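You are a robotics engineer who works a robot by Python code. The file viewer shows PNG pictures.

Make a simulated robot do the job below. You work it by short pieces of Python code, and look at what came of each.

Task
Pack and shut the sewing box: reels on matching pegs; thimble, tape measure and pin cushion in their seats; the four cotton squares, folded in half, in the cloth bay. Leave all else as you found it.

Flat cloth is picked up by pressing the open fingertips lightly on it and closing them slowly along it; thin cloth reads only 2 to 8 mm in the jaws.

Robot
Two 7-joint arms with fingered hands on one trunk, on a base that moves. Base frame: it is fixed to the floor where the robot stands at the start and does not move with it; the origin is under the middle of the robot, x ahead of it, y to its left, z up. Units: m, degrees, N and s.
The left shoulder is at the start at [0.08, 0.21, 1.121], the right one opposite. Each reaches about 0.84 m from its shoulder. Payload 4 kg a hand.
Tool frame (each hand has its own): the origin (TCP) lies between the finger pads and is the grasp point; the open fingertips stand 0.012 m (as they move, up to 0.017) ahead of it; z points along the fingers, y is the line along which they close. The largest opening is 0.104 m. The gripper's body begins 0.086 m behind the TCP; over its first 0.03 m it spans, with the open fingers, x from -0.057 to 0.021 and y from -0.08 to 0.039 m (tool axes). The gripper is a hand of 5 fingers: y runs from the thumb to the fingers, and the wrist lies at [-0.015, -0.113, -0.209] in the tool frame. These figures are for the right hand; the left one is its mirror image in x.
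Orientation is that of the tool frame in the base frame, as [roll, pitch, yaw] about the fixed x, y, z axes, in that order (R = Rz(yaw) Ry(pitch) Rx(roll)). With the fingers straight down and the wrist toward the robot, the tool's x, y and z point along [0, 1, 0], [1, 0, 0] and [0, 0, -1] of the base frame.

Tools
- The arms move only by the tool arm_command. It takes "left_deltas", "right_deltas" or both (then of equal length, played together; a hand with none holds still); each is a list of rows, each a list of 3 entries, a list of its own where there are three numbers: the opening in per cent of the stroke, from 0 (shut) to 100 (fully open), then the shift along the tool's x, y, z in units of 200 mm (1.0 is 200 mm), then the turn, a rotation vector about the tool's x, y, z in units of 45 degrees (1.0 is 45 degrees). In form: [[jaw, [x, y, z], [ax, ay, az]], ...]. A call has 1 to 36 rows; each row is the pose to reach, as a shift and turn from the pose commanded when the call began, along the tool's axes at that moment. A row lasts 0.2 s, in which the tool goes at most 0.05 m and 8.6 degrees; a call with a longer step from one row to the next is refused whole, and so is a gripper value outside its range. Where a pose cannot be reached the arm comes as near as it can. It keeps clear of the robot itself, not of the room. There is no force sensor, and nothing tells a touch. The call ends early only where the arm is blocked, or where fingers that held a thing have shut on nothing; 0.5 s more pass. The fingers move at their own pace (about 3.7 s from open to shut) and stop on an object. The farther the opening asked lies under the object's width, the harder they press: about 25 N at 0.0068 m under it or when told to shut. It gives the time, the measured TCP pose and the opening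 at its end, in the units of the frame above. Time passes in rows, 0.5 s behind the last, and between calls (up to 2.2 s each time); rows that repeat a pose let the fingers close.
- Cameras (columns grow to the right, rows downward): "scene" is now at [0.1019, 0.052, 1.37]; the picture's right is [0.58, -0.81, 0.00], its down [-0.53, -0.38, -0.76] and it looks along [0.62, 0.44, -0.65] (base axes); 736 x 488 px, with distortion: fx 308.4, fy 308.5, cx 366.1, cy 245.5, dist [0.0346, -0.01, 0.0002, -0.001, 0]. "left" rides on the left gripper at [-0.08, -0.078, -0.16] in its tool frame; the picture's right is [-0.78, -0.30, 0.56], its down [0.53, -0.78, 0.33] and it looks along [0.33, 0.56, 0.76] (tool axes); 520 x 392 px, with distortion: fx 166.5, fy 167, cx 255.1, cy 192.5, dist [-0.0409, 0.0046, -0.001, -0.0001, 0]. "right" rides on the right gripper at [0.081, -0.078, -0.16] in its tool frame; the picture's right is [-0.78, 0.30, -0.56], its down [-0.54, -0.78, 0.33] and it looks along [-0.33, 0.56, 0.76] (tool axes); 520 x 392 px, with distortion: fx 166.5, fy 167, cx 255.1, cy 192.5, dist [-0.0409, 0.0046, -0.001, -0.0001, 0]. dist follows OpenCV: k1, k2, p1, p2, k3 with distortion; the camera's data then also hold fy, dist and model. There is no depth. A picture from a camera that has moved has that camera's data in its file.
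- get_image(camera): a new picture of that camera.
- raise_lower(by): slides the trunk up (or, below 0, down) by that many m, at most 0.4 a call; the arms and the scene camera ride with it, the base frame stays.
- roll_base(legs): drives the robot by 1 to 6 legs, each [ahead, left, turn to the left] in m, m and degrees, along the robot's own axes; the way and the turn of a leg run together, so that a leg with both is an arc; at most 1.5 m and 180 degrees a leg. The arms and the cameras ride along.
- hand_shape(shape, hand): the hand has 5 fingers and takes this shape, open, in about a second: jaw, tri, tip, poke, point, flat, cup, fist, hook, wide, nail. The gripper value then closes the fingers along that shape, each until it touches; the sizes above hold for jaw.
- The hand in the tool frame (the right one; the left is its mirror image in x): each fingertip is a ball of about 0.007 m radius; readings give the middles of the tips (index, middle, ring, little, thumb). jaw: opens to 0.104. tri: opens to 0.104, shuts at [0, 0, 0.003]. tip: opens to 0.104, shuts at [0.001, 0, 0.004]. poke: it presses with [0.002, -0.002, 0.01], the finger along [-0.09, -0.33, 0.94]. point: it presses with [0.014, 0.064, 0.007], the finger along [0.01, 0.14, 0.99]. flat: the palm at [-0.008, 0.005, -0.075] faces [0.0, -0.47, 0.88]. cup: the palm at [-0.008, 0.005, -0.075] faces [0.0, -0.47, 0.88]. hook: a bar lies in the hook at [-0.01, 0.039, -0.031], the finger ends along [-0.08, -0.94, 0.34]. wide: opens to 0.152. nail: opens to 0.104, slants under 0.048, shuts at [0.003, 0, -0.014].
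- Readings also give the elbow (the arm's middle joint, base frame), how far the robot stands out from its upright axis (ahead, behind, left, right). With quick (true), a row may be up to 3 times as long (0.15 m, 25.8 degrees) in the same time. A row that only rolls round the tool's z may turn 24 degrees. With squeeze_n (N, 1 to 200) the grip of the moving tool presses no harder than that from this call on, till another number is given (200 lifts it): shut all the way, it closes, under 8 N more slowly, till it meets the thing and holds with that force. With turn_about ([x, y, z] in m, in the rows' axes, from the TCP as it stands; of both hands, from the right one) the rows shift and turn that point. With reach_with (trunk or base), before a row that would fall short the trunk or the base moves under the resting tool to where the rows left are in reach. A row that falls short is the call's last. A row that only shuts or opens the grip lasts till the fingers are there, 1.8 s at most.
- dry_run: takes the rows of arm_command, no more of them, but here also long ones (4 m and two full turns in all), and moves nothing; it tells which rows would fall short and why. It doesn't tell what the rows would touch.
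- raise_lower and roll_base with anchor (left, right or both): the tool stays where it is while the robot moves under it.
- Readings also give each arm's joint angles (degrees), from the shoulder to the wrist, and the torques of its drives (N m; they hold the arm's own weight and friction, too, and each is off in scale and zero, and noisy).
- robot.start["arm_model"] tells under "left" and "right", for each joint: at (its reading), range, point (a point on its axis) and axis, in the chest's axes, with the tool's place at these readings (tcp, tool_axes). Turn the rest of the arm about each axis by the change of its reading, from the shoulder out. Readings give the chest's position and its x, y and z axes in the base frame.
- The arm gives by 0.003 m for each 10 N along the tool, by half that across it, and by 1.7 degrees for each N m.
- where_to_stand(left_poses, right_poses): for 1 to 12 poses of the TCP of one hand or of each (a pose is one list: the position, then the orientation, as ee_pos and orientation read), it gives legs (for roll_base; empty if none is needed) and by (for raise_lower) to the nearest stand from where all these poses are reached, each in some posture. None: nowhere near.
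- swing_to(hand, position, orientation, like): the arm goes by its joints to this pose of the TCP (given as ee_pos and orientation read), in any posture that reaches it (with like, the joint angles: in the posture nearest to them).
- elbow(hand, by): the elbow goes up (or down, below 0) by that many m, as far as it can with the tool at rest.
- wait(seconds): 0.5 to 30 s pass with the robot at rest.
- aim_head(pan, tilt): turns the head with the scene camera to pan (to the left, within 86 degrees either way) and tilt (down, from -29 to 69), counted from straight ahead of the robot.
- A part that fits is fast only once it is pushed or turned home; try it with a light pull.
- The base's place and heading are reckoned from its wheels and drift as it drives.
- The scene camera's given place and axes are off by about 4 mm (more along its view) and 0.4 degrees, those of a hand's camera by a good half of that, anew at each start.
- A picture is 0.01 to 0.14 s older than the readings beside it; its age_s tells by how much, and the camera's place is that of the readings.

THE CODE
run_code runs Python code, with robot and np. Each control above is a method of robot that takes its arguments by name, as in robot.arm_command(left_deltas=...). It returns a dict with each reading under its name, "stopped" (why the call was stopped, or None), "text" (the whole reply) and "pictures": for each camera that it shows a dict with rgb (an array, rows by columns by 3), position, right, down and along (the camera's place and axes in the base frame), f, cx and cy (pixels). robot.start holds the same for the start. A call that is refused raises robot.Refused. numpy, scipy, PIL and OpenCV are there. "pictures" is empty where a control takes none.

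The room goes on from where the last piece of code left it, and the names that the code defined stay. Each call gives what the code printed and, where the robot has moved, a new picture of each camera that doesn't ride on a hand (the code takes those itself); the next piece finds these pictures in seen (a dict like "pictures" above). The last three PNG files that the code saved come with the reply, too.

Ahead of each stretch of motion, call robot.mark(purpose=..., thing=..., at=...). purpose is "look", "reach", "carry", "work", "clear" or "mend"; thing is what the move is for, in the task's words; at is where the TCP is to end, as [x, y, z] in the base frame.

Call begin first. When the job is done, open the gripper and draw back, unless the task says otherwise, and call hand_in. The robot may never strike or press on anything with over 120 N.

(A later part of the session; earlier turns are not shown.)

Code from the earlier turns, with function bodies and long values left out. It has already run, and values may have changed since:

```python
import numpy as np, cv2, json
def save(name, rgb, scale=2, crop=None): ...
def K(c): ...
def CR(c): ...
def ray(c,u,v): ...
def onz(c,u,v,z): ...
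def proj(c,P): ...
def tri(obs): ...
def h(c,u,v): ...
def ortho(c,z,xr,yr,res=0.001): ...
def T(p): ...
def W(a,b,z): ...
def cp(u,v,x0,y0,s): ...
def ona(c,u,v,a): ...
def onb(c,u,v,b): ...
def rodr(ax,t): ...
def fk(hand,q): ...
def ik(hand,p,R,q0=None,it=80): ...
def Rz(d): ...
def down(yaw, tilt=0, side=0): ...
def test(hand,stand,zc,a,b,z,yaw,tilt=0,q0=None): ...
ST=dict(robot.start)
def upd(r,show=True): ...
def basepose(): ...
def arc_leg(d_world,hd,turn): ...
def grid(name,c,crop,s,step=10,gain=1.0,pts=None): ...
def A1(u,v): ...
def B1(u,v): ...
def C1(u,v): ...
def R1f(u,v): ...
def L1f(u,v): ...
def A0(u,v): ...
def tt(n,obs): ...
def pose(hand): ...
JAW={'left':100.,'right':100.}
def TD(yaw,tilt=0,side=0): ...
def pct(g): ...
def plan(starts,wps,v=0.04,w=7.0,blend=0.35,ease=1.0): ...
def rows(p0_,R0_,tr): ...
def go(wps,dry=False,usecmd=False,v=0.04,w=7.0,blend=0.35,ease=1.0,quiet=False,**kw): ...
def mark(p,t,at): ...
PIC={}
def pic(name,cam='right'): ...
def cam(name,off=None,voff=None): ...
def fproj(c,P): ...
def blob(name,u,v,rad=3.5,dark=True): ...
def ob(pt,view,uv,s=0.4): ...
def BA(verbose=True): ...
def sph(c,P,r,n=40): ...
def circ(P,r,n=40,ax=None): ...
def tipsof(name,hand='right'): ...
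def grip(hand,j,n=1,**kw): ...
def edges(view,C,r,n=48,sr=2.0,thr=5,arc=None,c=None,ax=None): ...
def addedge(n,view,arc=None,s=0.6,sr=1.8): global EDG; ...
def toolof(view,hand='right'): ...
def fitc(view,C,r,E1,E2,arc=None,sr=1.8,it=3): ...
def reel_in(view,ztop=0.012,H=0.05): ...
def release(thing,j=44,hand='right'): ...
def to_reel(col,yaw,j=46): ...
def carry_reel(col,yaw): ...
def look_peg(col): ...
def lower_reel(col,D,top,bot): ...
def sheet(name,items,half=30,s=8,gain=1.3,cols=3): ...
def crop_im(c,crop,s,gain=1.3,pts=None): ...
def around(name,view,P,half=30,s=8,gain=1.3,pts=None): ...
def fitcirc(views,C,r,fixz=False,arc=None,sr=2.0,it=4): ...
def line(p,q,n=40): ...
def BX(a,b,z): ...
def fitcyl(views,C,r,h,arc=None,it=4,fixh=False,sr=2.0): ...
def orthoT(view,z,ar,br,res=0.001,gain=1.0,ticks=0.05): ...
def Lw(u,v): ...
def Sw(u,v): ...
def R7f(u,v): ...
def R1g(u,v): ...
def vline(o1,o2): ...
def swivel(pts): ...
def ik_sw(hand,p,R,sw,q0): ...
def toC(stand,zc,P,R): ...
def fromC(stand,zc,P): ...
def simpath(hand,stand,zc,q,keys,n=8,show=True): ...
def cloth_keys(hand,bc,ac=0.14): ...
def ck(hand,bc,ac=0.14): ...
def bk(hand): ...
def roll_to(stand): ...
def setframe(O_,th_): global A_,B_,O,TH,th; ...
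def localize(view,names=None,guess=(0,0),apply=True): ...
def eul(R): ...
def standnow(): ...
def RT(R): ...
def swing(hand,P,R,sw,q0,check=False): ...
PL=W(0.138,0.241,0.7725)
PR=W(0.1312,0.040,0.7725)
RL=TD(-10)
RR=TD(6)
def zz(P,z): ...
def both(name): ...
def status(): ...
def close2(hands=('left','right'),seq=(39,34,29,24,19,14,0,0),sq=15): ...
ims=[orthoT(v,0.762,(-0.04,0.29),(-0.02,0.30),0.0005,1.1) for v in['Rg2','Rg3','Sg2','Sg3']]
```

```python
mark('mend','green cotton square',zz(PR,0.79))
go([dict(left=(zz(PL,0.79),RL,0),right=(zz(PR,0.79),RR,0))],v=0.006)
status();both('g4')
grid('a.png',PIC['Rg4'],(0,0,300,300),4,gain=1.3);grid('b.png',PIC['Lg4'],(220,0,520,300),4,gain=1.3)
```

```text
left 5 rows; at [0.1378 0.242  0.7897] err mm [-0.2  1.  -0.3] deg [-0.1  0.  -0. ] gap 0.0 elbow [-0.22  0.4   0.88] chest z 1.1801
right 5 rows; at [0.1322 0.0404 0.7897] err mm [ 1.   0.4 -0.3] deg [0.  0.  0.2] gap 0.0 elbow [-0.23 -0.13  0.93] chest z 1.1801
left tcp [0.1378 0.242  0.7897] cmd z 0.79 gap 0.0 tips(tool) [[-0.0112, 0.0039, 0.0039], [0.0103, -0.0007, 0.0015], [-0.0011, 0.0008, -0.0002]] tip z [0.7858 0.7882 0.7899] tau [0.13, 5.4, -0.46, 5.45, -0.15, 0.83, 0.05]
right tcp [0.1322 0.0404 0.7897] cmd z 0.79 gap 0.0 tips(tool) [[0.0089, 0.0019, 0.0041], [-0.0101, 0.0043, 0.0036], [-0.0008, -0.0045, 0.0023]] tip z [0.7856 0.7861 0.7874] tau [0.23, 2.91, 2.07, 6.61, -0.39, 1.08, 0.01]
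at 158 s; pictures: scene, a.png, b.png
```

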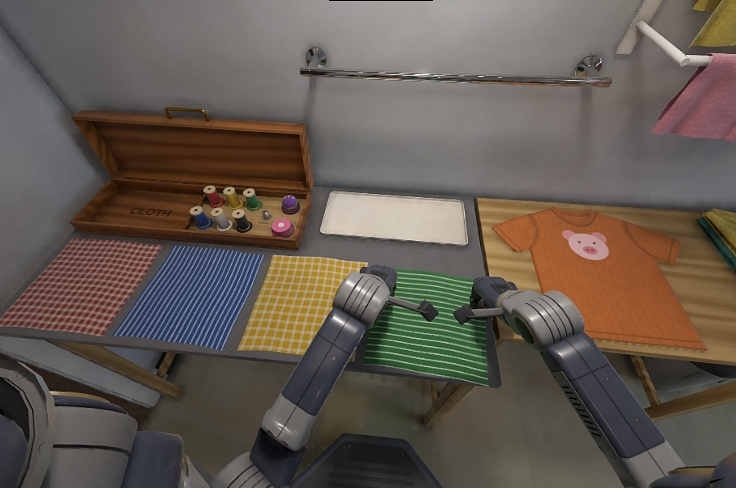

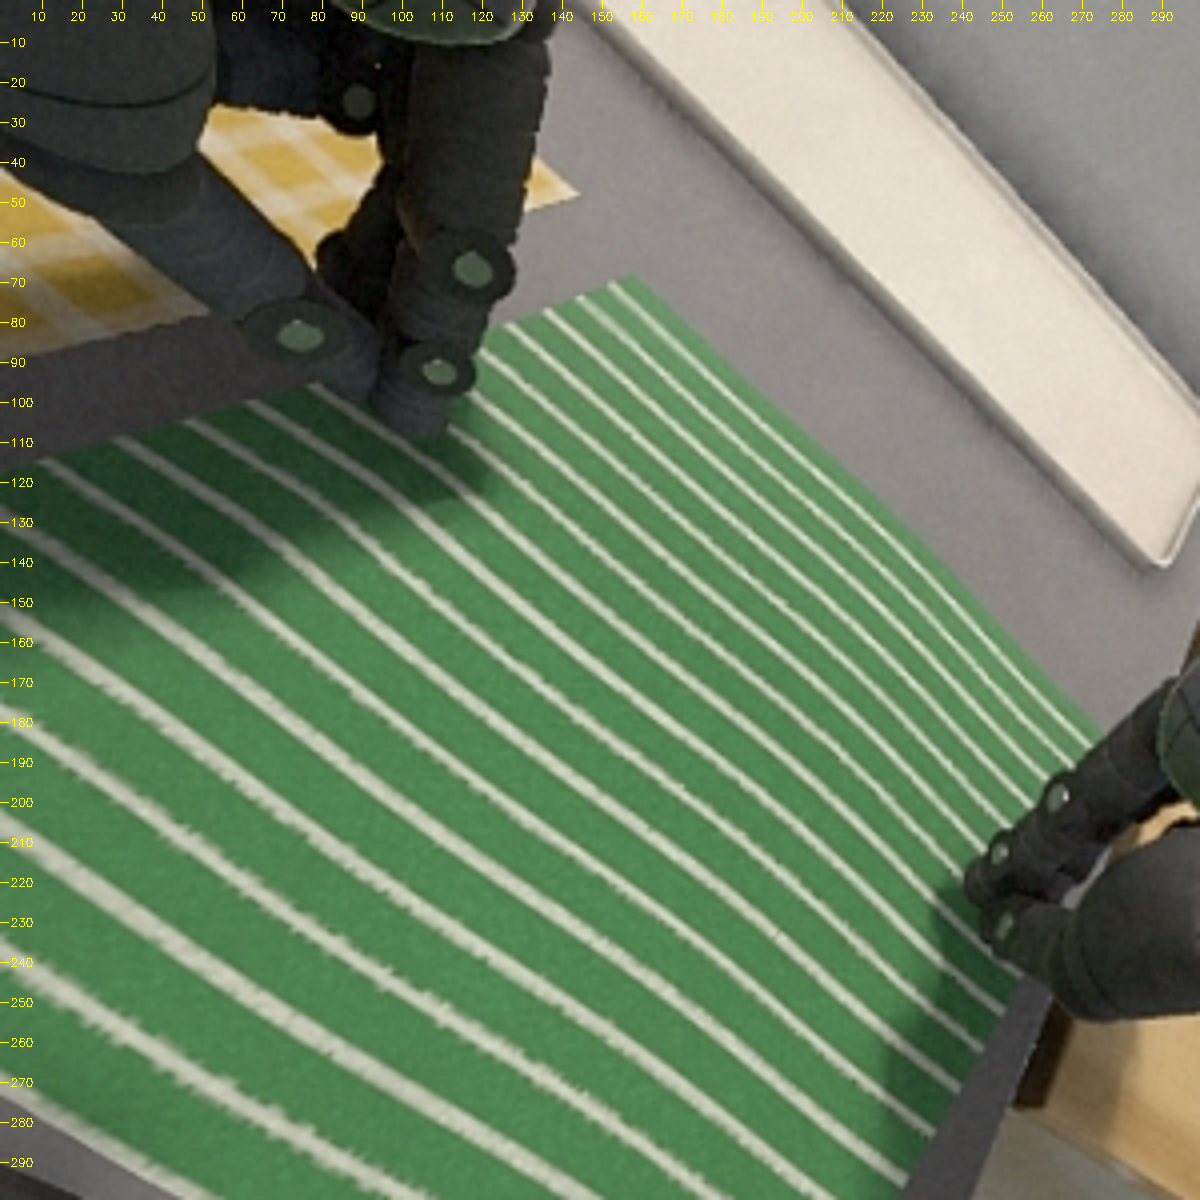

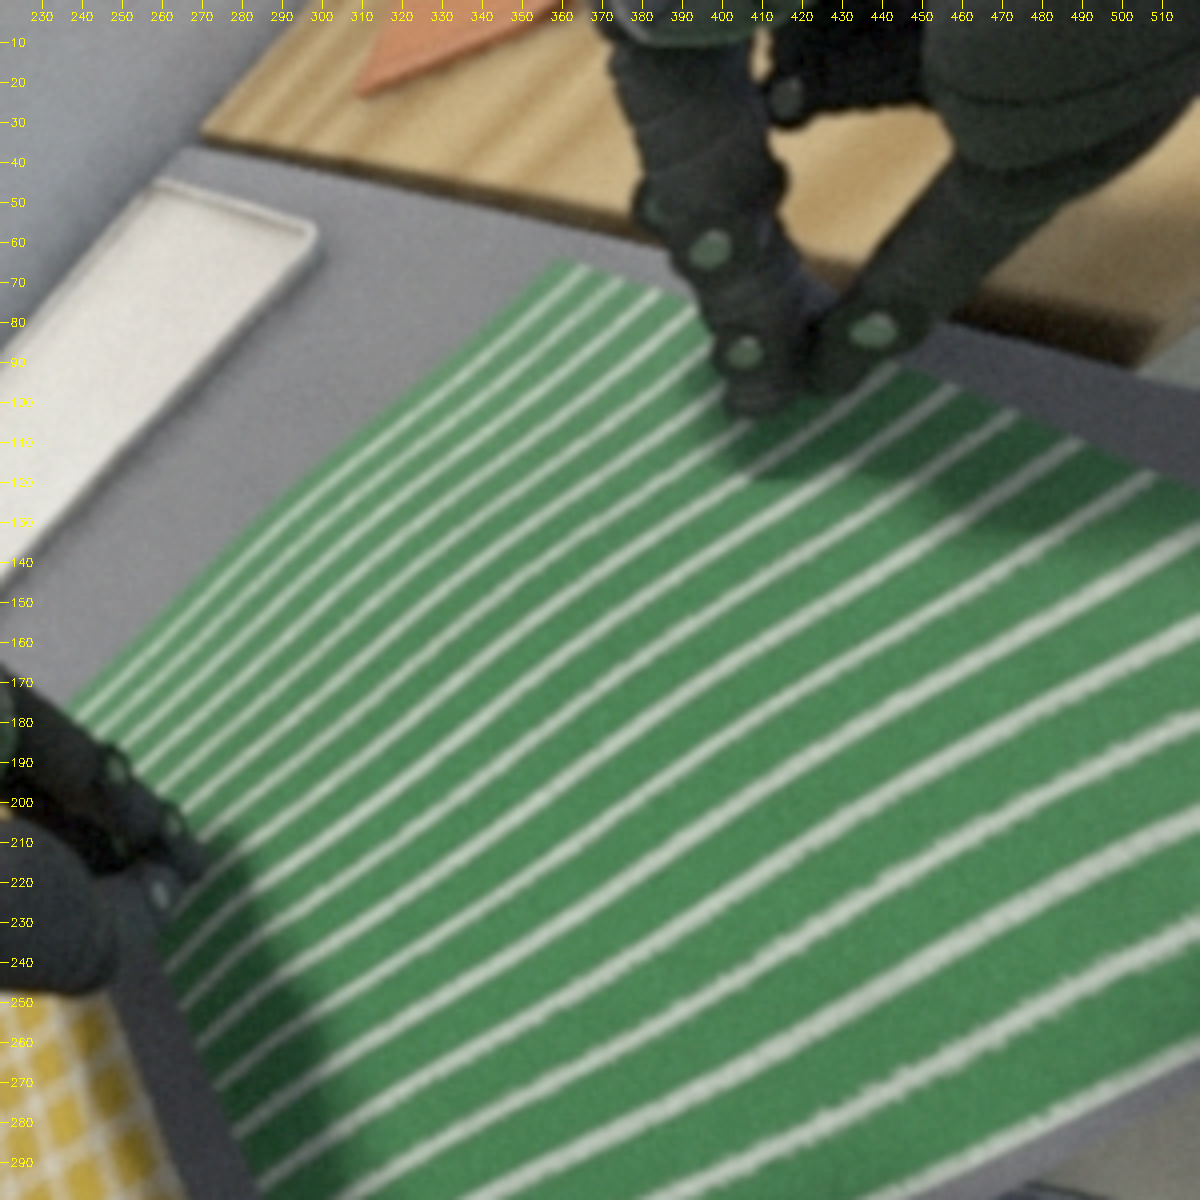

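```python
upd(robot.hand_shape(shape='jaw',hand='right'));upd(robot.hand_shape(shape='jaw',hand='left'));JAW.update(left=100.,right=100.)
status();both('g5')
ims=[orthoT(v,0.762,(-0.04,0.29),(-0.02,0.30),0.0005,1.1) for v in['Rg5','Lg5','Sg5']]
save('a.png',np.hstack(ims),0.8)
print(ST['left_fingertips'],ST['right_fingertips'])
```

```text
left tcp [0.1377 0.2413 0.7901] cmd z 0.79 gap 0.095 tips(tool) [[-0.0078, 0.0576, 0.0031], [0.0119, 0.0564, 0.0057], [0.0005, -0.0577, 0.001]] tip z [0.7871 0.7845 0.789 ] tau [0.18, 5.19, -0.55, 5.88, -0.25, 0.98, 0.09]
right tcp [0.132  0.0403 0.7896] cmd z 0.79 gap 0.104 tips(tool) [[0.0058, 0.0595, 0.0031], [-0.0114, 0.0588, 0.0039], [0.0006, -0.0585, 0.0026]] tip z [0.7865 0.7857 0.787 ] tau [-0.12, 3.15, 2.31, 6.69, -0.4, 1.07, 0.01]
[[-0.0078, 0.0576, 0.0031], [0.0119, 0.0564, 0.0057], [0.0273, 0.0508, 0.0027], [0.0435, 0.0459, -0.0138], [0.0005, -0.0577, 0.001]] [[0.0058, 0.0595, 0.0031], [-0.0114, 0.0588, 0.0039], [-0.0263, 0.0586, -0.0001], [-0.043, 0.0557, -0.0181], [0.0006, -0.0585, 0.0026]]
at 161 s; pictures: scene, a.png
```

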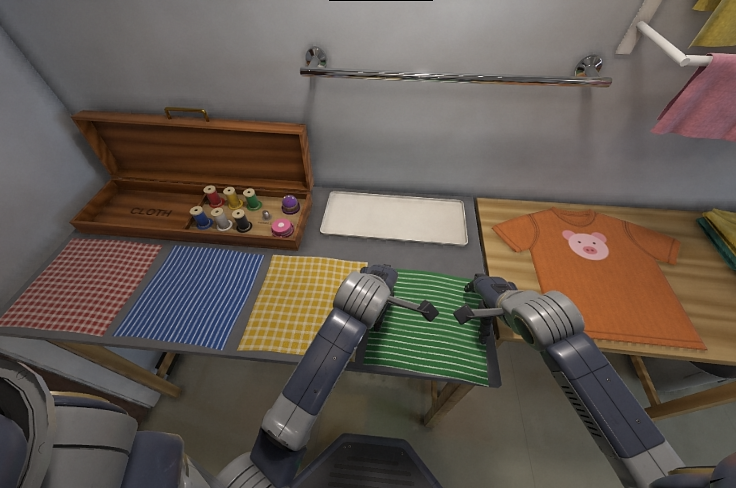

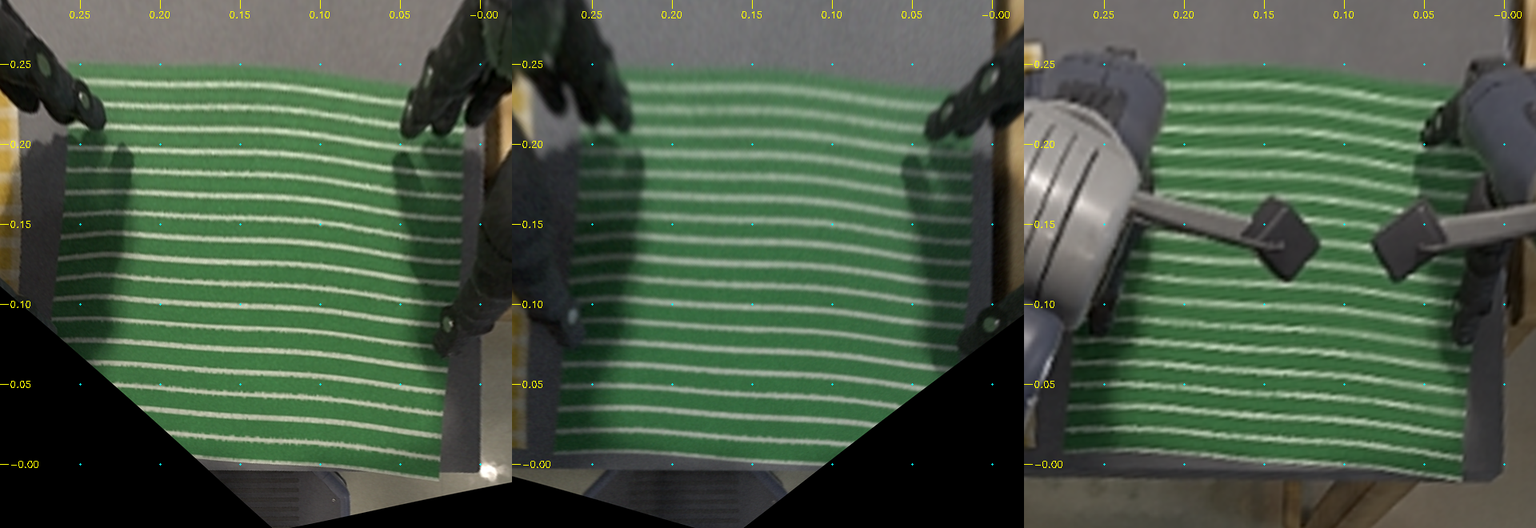

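```python
PL=W(0.1285,0.241,0.7685);PR=W(0.1135,0.037,0.7685);RL=TD(-8.5,1.0);RR=TD(0.5,1.0)
mark('mend','green cotton square',PR)
go([dict(left=(zz(PL,0.779),RL,78),right=(zz(PR,0.779),RR,78),n=4),dict(left=(PL,RL,78),right=(PR,RR,78),v=0.004)],v=0.01,ease=0.7)
status()
```

```text
left 8 rows; at [0.129  0.2411 0.771 ] err mm [0.5 0.1 2.5] deg [ 0.1 -0.1  0.1] gap 0.0792 elbow [-0.23  0.42  0.88] chest z 1.1806
right 8 rows; at [0.1139 0.0372 0.7716] err mm [0.4 0.2 3.1] deg [ 0.2  0.  -0. ] gap 0.0788 elbow [-0.23 -0.17  0.96] chest z 1.1806
left tcp [0.129  0.2411 0.771 ] cmd z 0.7685 gap 0.0792 tips(tool) [[-0.0059, 0.0482, 0.0039], [0.0112, 0.0476, 0.005], [-0.0006, -0.0493, 0.0034]] tip z [0.7679 0.7667 0.7668] tau [-0.39, 3.11, -0.36, 3.94, -0.17, 0.35, 0.06]
right tcp [0.1139 0.0372 0.7716] cmd z 0.7685 gap 0.0788 tips(tool) [[0.0056, 0.0469, 0.0034], [-0.0105, 0.0474, 0.0041], [-0.0001, -0.0482, 0.0027]] tip z [0.7689 0.7682 0.7682] tau [0.33, 3.95, 0.72, 3.87, -0.07, -0.36, -0.09]
at 163 s; pictures: scene
```

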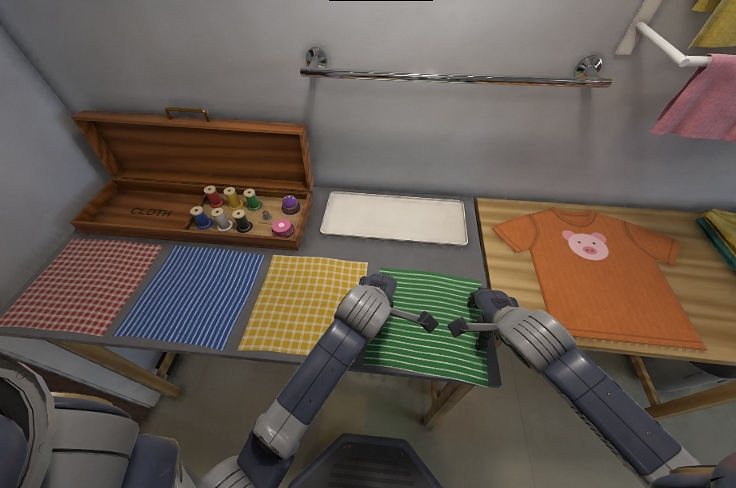

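```python
mark('work','green cotton square',PR)
close2(seq=(73,68,63,58,53,48,43));JAW.update(left=43.,right=43.);status();both('g6')
grid('a.png',PIC['Rg6'],(0,0,300,300),4,gain=1.3);grid('b.png',PIC['Lg6'],(220,0,520,300),4,gain=1.3)
```

```text
STOPPED: stopped in row 7 (right hand): the held thing left the tool; the commanded pose is now the measured one
t 166.8
left tcp [0.1297 0.2404 0.7723] cmd z 0.7685 gap 0.0454 tips(tool) [[-0.0063, 0.0297, 0.0042], [0.0108, 0.0289, 0.0033], [-0.0004, -0.032, 0.0029]] tip z [0.7686 0.7695 0.7688] tau [0.26, 3.82, -0.45, 4.91, -0.16, 0.18, -0.03]
right tcp [0.1142 0.0367 0.7726] cmd z 0.7685 gap 0.049 tips(tool) [[0.0063, 0.0306, 0.0044], [-0.0112, 0.0302, 0.0039], [0.0003, -0.0354, 0.003]] tip z [0.7687 0.7692 0.769 ] tau [-0.33, 3.42, 2.0, 5.78, -0.22, 0.33, -0.04]
at 167 s; pictures: scene, a.png, b.png
```

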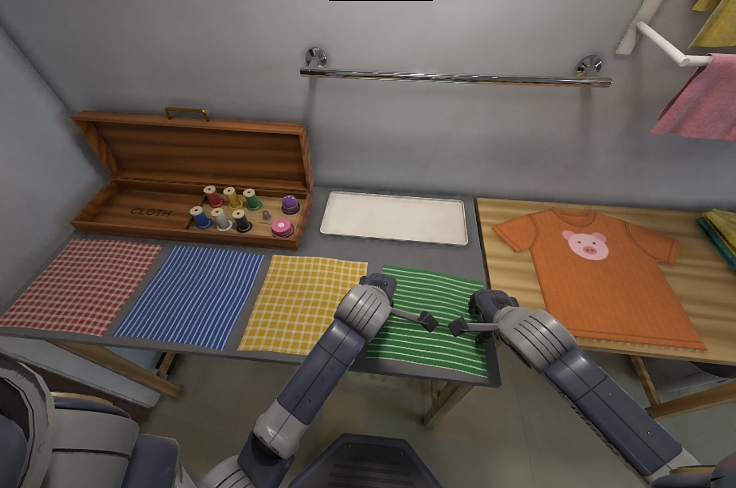

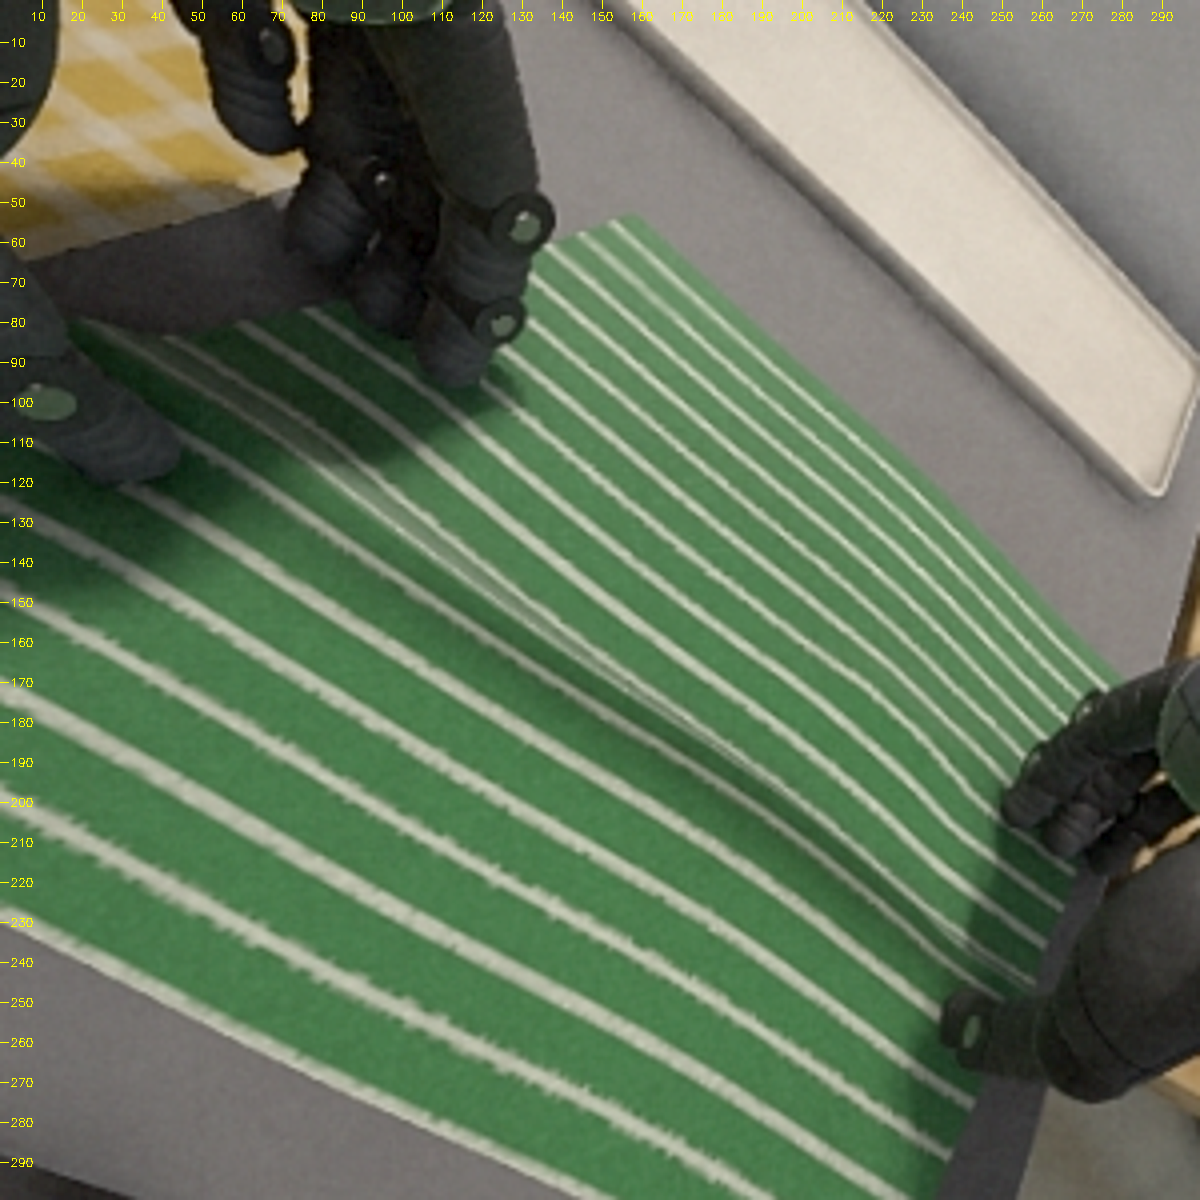

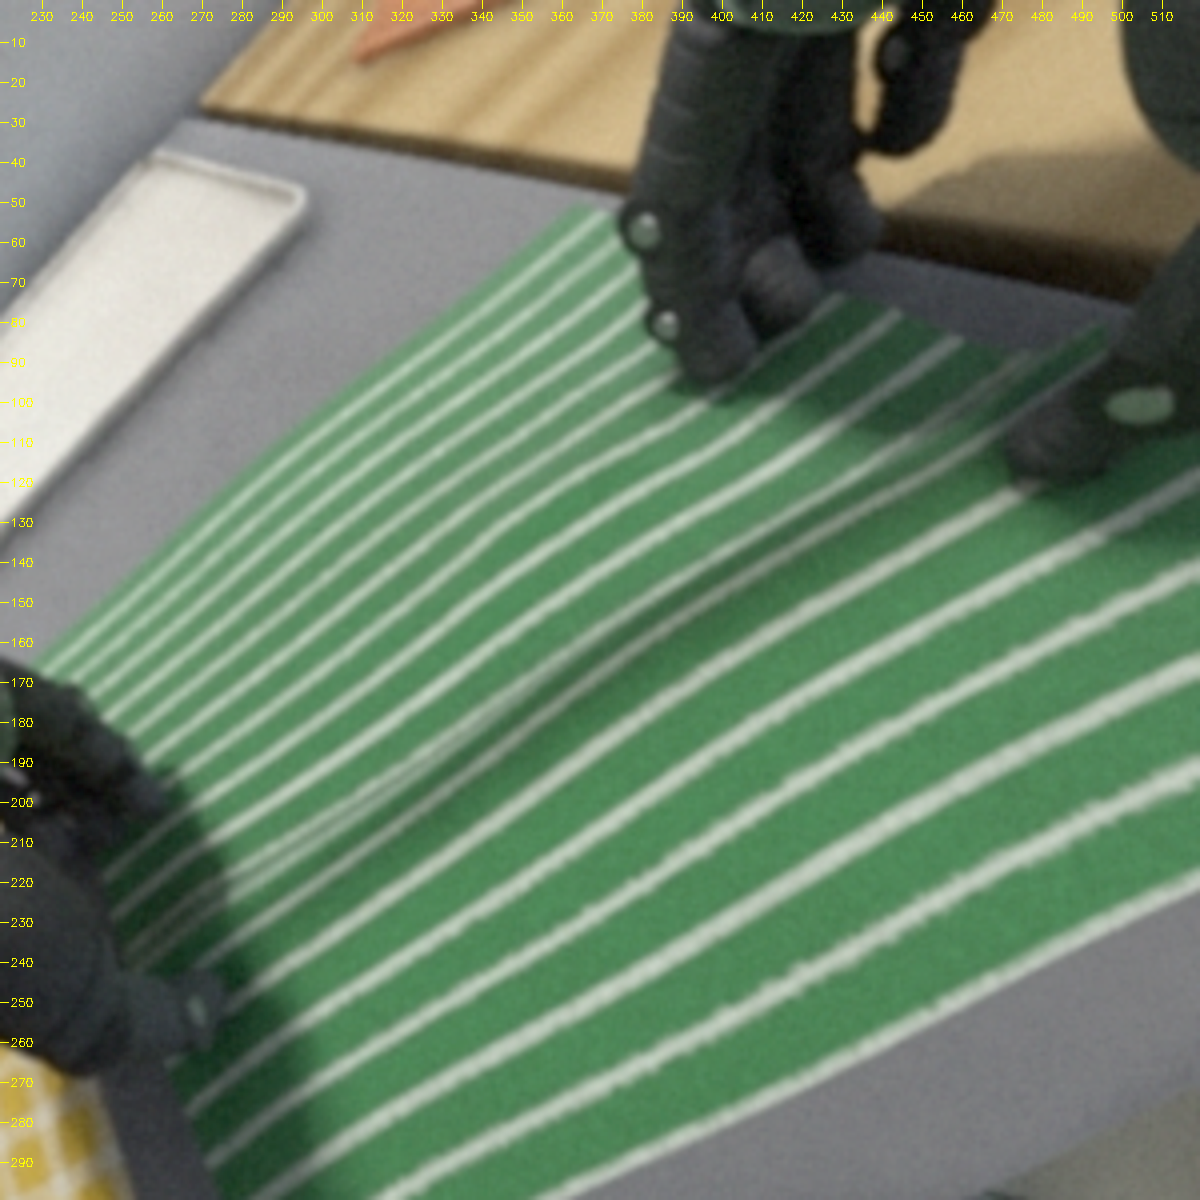

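```python
ims=[orthoT(v,0.762,(-0.04,0.29),(-0.02,0.30),0.0005,1.1) for v in['Rg5','Rg6','Lg5','Lg6']]
save('a.png',np.vstack([np.hstack(ims[:2]),np.hstack(ims[2:])]),1)
print(robot.get_image(camera='scene')['text'][:300])
```

```text
taken
at 167 s; pictures: a.png
```

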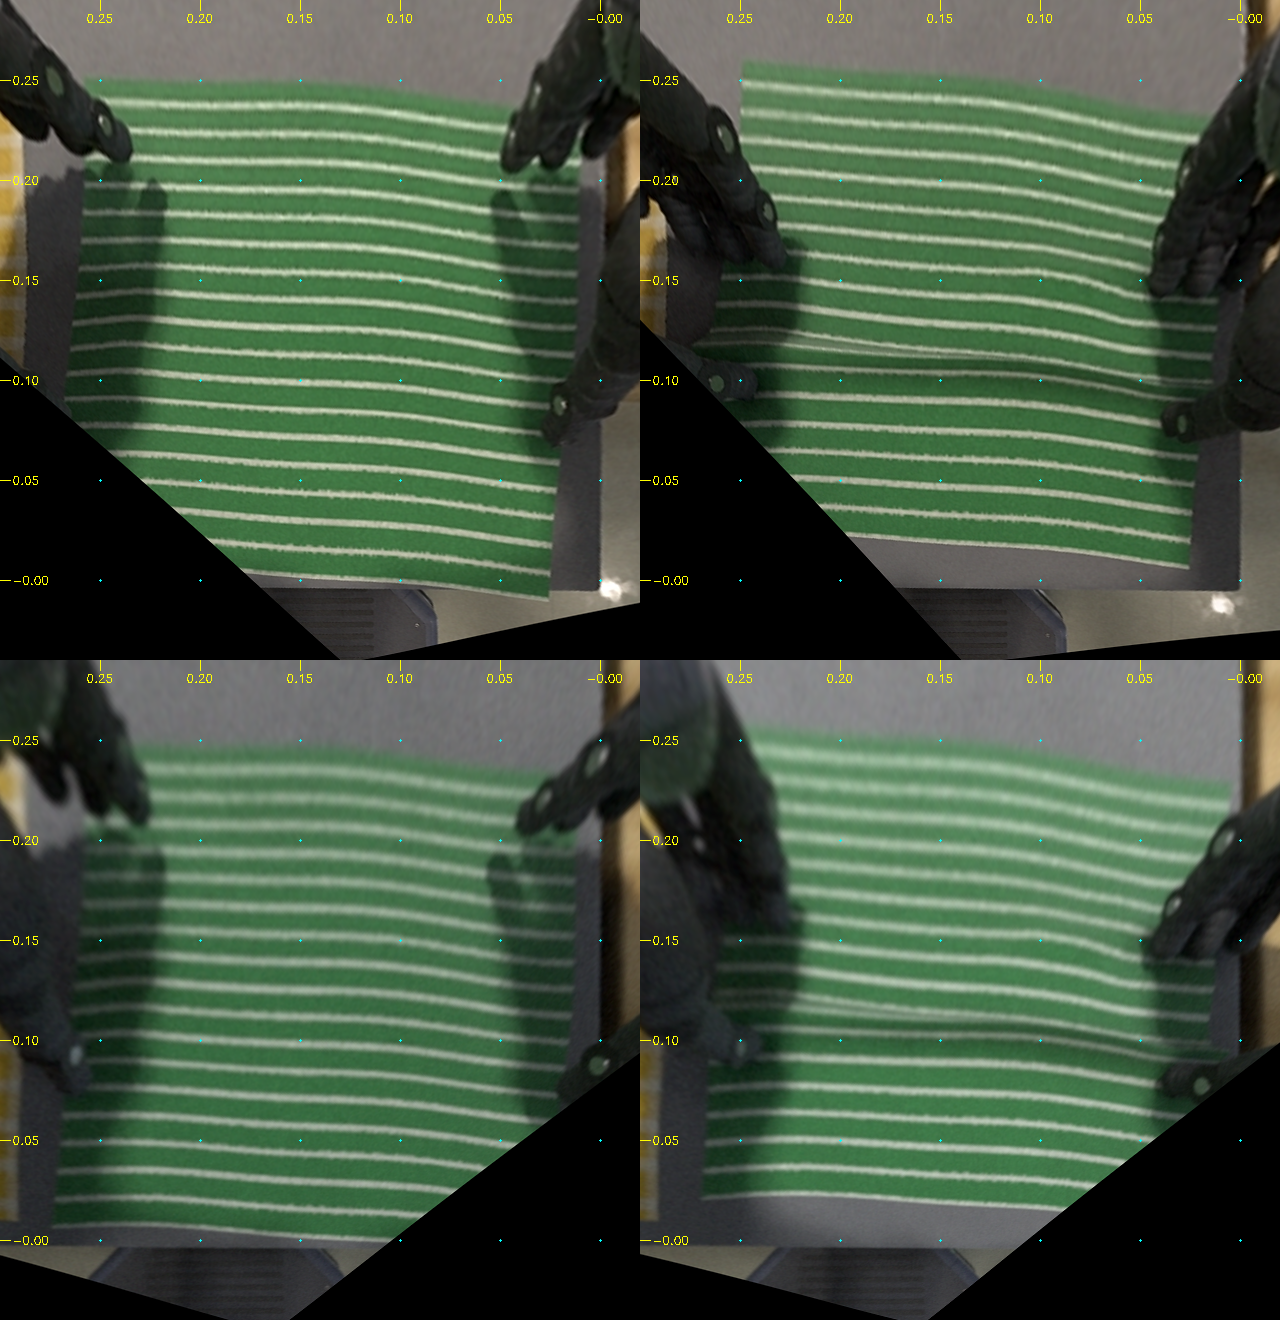

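```python
mark('mend','green cotton square',PR)
pl,_=pose('left');pr,_=pose('right')
dz=0.0015/0.2
r=upd(robot.arm_command(left_deltas=[[j,[0,0,dz],[0,0,0]] for j in(50,57,64,70,70)],right_deltas=[[j,[0,0,dz],[0,0,0]] for j in(52,58,64,70,70)]));JAW.update(left=70.,right=70.)
status();both('g7')
ims=[orthoT(v,0.762,(-0.04,0.29),(-0.02,0.30),0.0005,1.1) for v in['Rg7','Lg7']]
save('a.png',np.hstack(ims),1)
```

```text
left tcp [0.1292 0.2402 0.7711] cmd z 0.7685 gap 0.0731 tips(tool) [[-0.006, 0.0432, 0.0037], [0.0105, 0.0449, 0.0039], [-0.0007, -0.0464, 0.0027]] tip z [0.7681 0.7679 0.7677] tau [-0.2, 3.03, -0.25, 4.62, -0.12, 0.52, 0.11]
right tcp [0.1145 0.0375 0.7717] cmd z 0.7685 gap 0.0724 tips(tool) [[0.006, 0.043, 0.0039], [-0.0116, 0.0437, 0.0037], [-0.0003, -0.0442, 0.0014]] tip z [0.7685 0.7687 0.7696] tau [0.23, 3.92, 1.44, 4.99, -0.36, 0.31, -0.02]
at 170 s; pictures: scene, a.png
```

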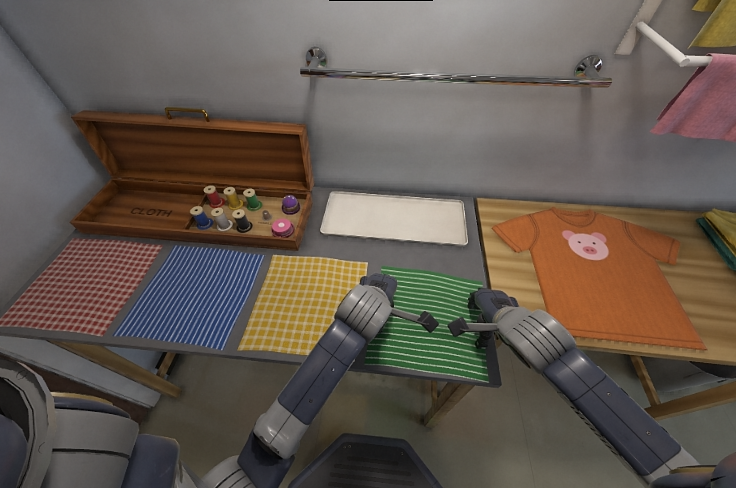

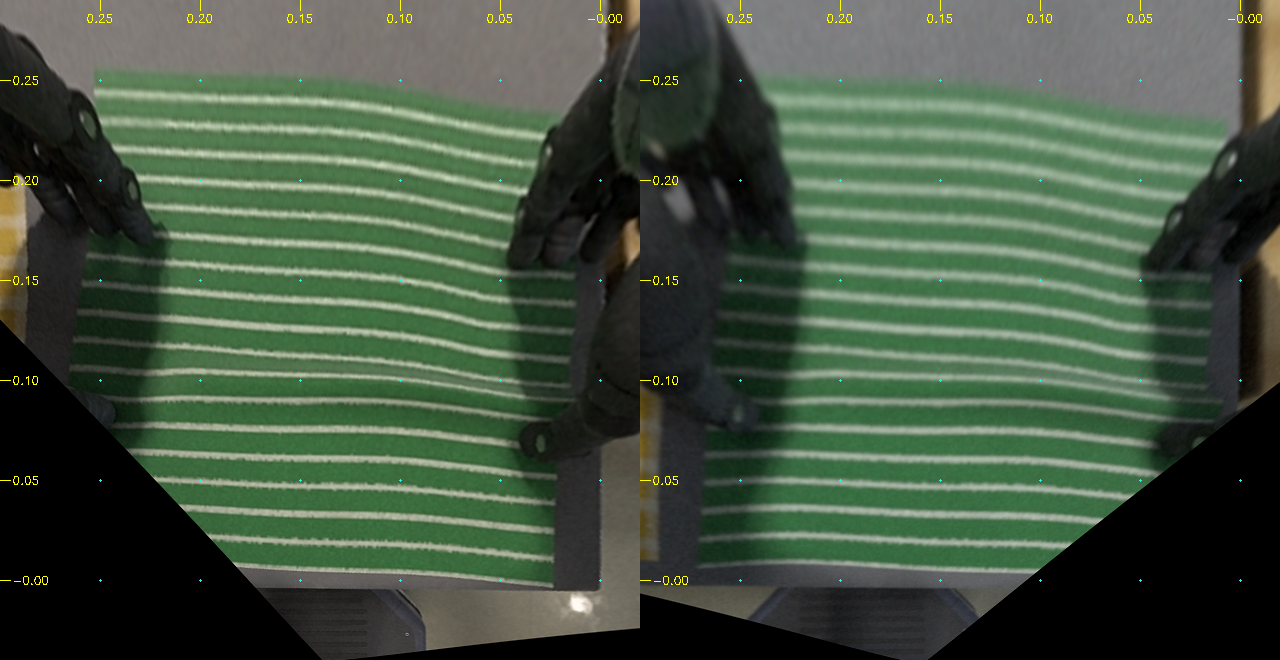

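```python
def pinch_rows(j0,R,step=4.0,jend=9.0):
    js=list(np.arange(j0-step,jend-0.01,-step)); out=[]
    ydir=R[:,1].copy();ydir[2]=0;ydir/=np.linalg.norm(ydir)
    for j in js+[0.]:
        d=R.T@(ydir*(j0-max(j,4))*0.00104/2); out.append([float(j),[float(x) for x in d/0.2],[0,0,0]])
    return out
PL=W(0.132,0.237,0.7688);PR=W(0.1115,0.037,0.7692);RL=TD(-10,1.0);RR=TD(1,1.5)
mark('mend','green cotton square',PR)
pl,_=pose('left');pr,_=pose('right')
go([dict(left=(zz(pl,0.781),None,70),right=(zz(pr,0.781),None,70),n=1.5),dict(left=(zz(PL,0.781),RL,45),right=(zz(PR,0.781),RR,41),n=5),dict(left=(PL,RL,45),right=(PR,RR,41),v=0.005)],v=0.01,ease=0.7,blend=0.2)
status()
mark('work','green cotton square',PR)
a_=pinch_rows(45,RL);b_=pinch_rows(41,RR,step=3.6);print(len(a_),len(b_))
r=upd(robot.arm_command(left_deltas=a_[:6],right_deltas=b_[:6],squeeze_n=15));JAW.update(left=a_[5][0],right=b_[5][0])
status();both('g8')
ims=[orthoT(v,0.762,(-0.04,0.29),(-0.02,0.30),0.0005,1.1) for v in['Rg8','Lg8']]
save('c.png',np.hstack(ims),1)
grid('a.png',PIC['Rg8'],(0,0,300,300),4,gain=1.3);grid('b.png',PIC['Lg8'],(220,0,520,300),4,gain=1.3)
```

```text
left 10 rows; at [0.1319 0.2367 0.7721] err mm [-0.1 -0.3  3.3] deg [-0.3  0.  -0.3] gap 0.0464 elbow [-0.23  0.42  0.88] chest z 1.1808
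right 10 rows; at [0.1105 0.0376 0.7724] err mm [-1.   0.6  3.2] deg [ 0.   0.3 -0.1] gap 0.0421 elbow [-0.24 -0.17  0.96] chest z 1.1808
left tcp [0.1319 0.2367 0.7721] cmd z 0.7688 gap 0.0464 tips(tool) [[-0.0055, 0.0295, 0.0043], [0.0108, 0.0304, 0.0035], [-0.0001, -0.0309, 0.0033]] tip z [0.7685 0.7693 0.7681] tau [0.45, 3.09, 0.15, 2.91, -0.1, 0.03, -0.08]
right tcp [0.1105 0.0376 0.7724] cmd z 0.7692 gap 0.0421 tips(tool) [[0.0061, 0.0283, 0.0045], [-0.0112, 0.0279, 0.0029], [-0.0017, -0.029, 0.0033]] tip z [0.7687 0.7702 0.7683] tau [-0.63, 3.65, 1.07, 2.45, -0.06, -0.1, -0.14]
10 9
left tcp [0.1442 0.2347 0.7698] cmd z 0.7688 gap 0.0166 tips(tool) [[-0.006, 0.0112, 0.0025], [0.0108, 0.0141, 0.0023], [-0.0006, -0.007, 0.0022]] tip z [0.7676 0.7679 0.7674] tau [0.68, 4.29, -0.18, 3.89, -0.23, 0.4, -0.05]
right tcp [0.1227 0.0368 0.7703] cmd z 0.7692 gap 0.0151 tips(tool) [[0.0058, 0.0102, 0.0016], [-0.0109, 0.0136, 0.0033], [0.0007, -0.0074, -0.0008]] tip z [0.769  0.7674 0.7709] tau [-0.28, 3.54, 2.14, 4.58, -0.45, 0.17, -0.08]
at 174 s; pictures: scene, c.png, a.png, b.png
```

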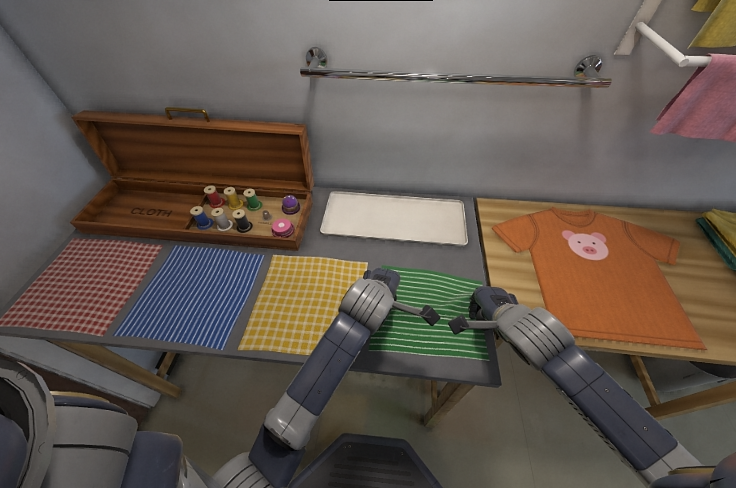

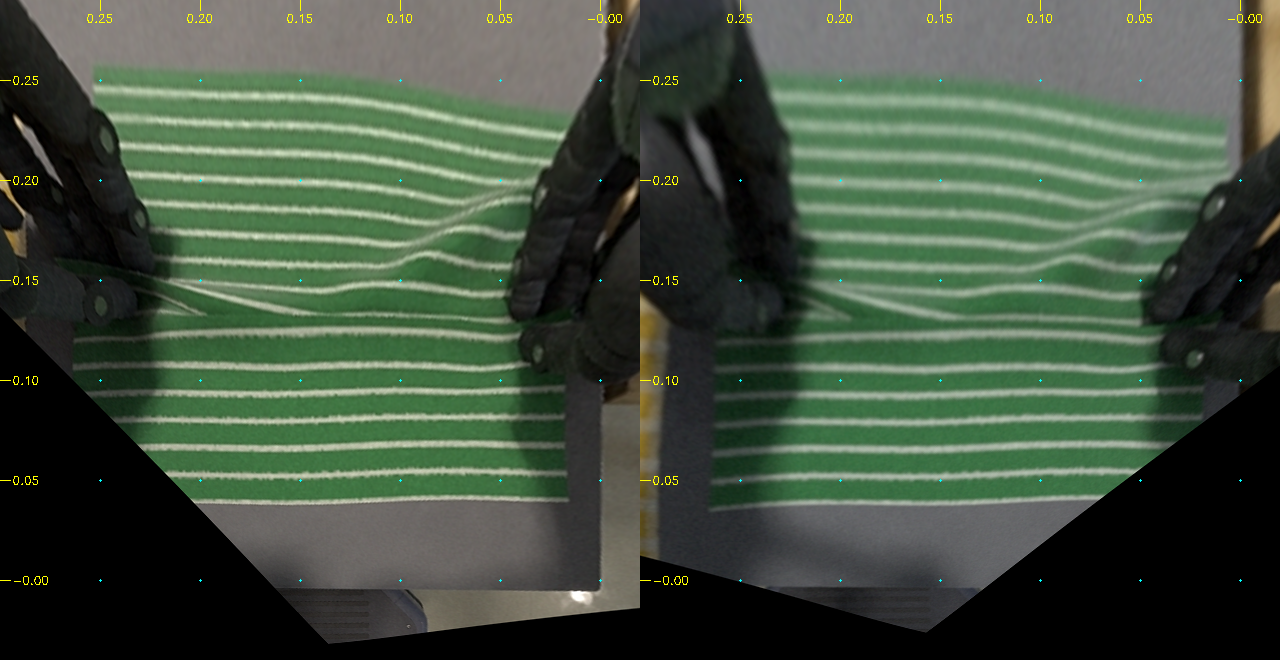

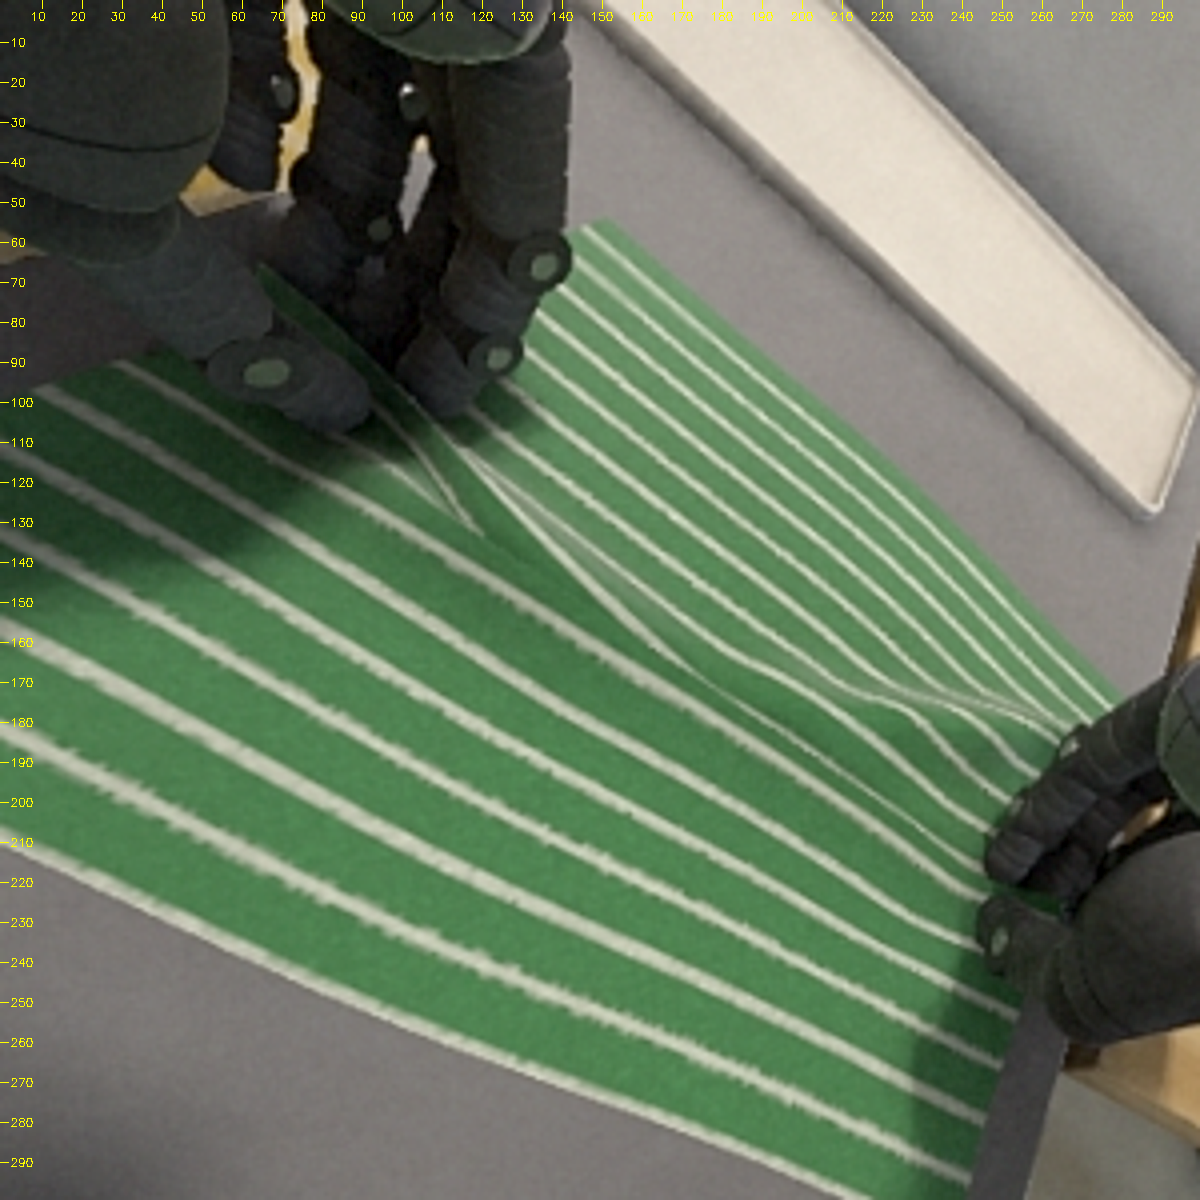

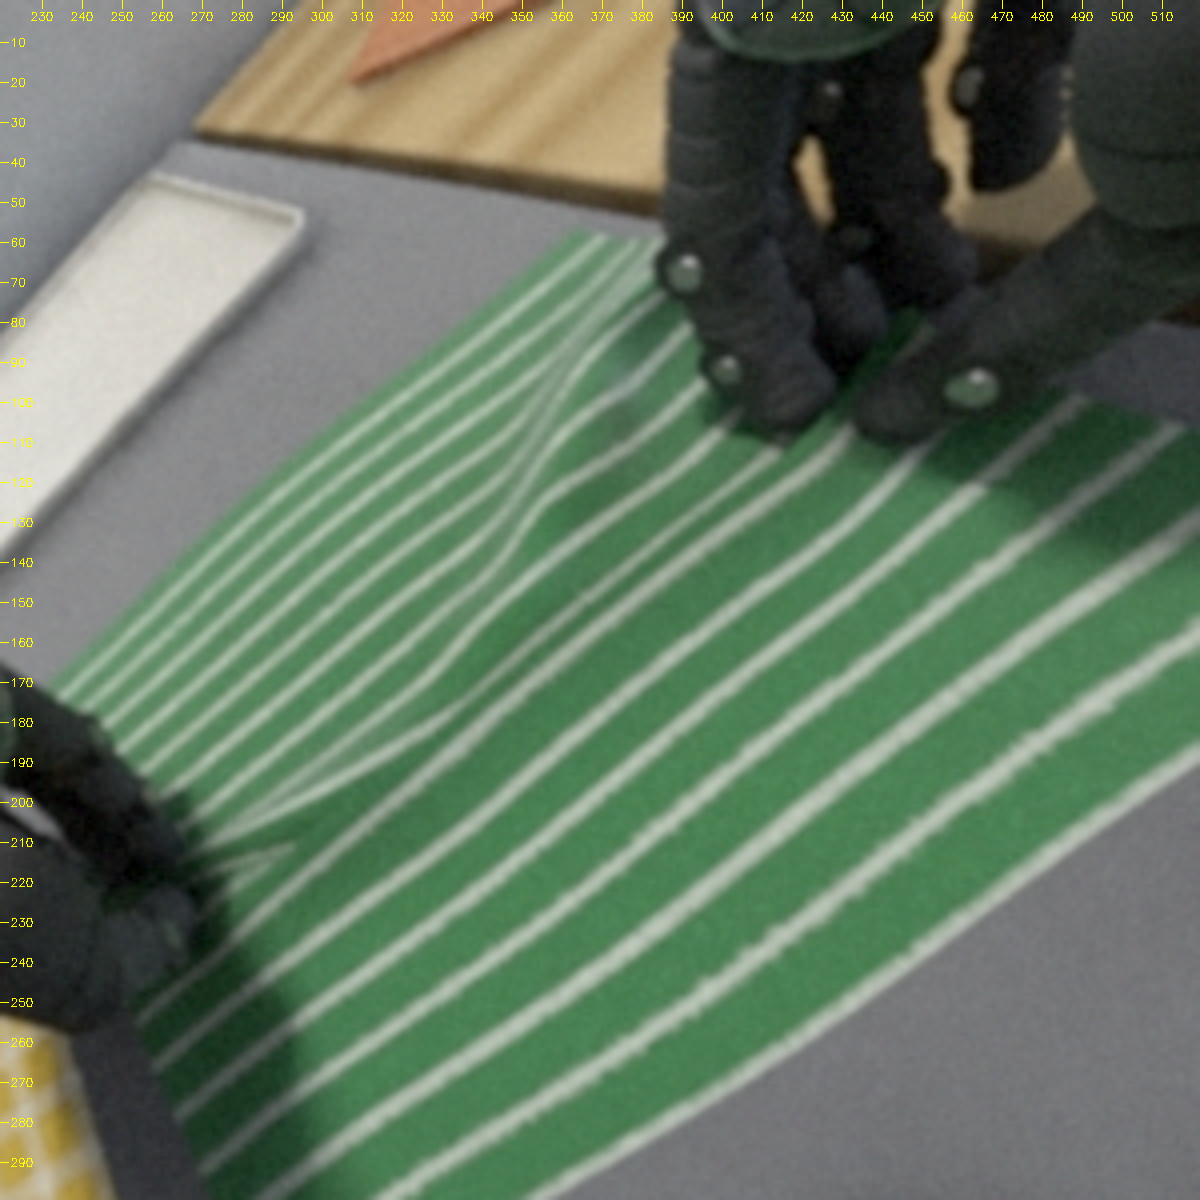

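```python
mark('mend','green cotton square',PR)
pl,Rl=pose('left');pr,Rr=pose('right')
fw=W(1,0,0)-W(0,0,0)
go([dict(left=(pl+fw*0.003,RL,0),right=(zz(pr,0.778),RR,30),n=3),dict(left=(pl+fw*0.003,RL,0),right=(zz(pr,0.795)+fw*0.015,RR,50),n=3),dict(left=(zz(pl,0.795)+fw*0.003,RL,0),right=(zz(pr,0.81)+fw*0.02,RR,50),n=3)],blend=0.1,ease=0.5,squeeze_n=15)
status();both('g9')
ims=[orthoT(v,0.762,(-0.04,0.29),(-0.02,0.30),0.0005,1.1) for v in['Rg9','Lg9']]
save('c.png',np.hstack(ims),1)
grid('a.png',PIC['Rg9'],(0,0,300,300),4,gain=1.3);grid('b.png',PIC['Lg9'],(220,0,520,300),4,gain=1.3)
```

```text
left 10 rows; at [0.1474 0.2352 0.7927] err mm [ 0.2  0.5 -2.3] deg [0.3 0.1 0.2] gap 0.0065 elbow [-0.22  0.39  0.89] chest z 1.1805
right 10 rows; at [0.1426 0.0368 0.8078] err mm [-0.  -0.1 -2.2] deg [-0.1 -0.3 -0.1] gap 0.0504 elbow [-0.2  -0.17  0.95] chest z 1.1805
left tcp [0.1474 0.2352 0.7927] cmd z 0.795 gap 0.0065 tips(tool) [[-0.0061, 0.0102, 0.0038], [0.0104, 0.0098, 0.0027], [-0.0008, -0.0039, 0.0014]] tip z [0.789  0.7901 0.7913] tau [0.47, 6.13, -0.67, 5.65, -0.14, 0.85, 0.03]
right tcp [0.1426 0.0368 0.8078] cmd z 0.81 gap 0.0504 tips(tool) [[0.0058, 0.0332, 0.0032], [-0.0102, 0.0325, 0.0036], [0.0004, -0.0346, 0.0023]] tip z [0.8055 0.8052 0.8045] tau [0.25, 4.41, 2.59, 6.41, -0.7, 1.03, 0.05]
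at 177 s; pictures: scene, c.png, a.png, b.png
```

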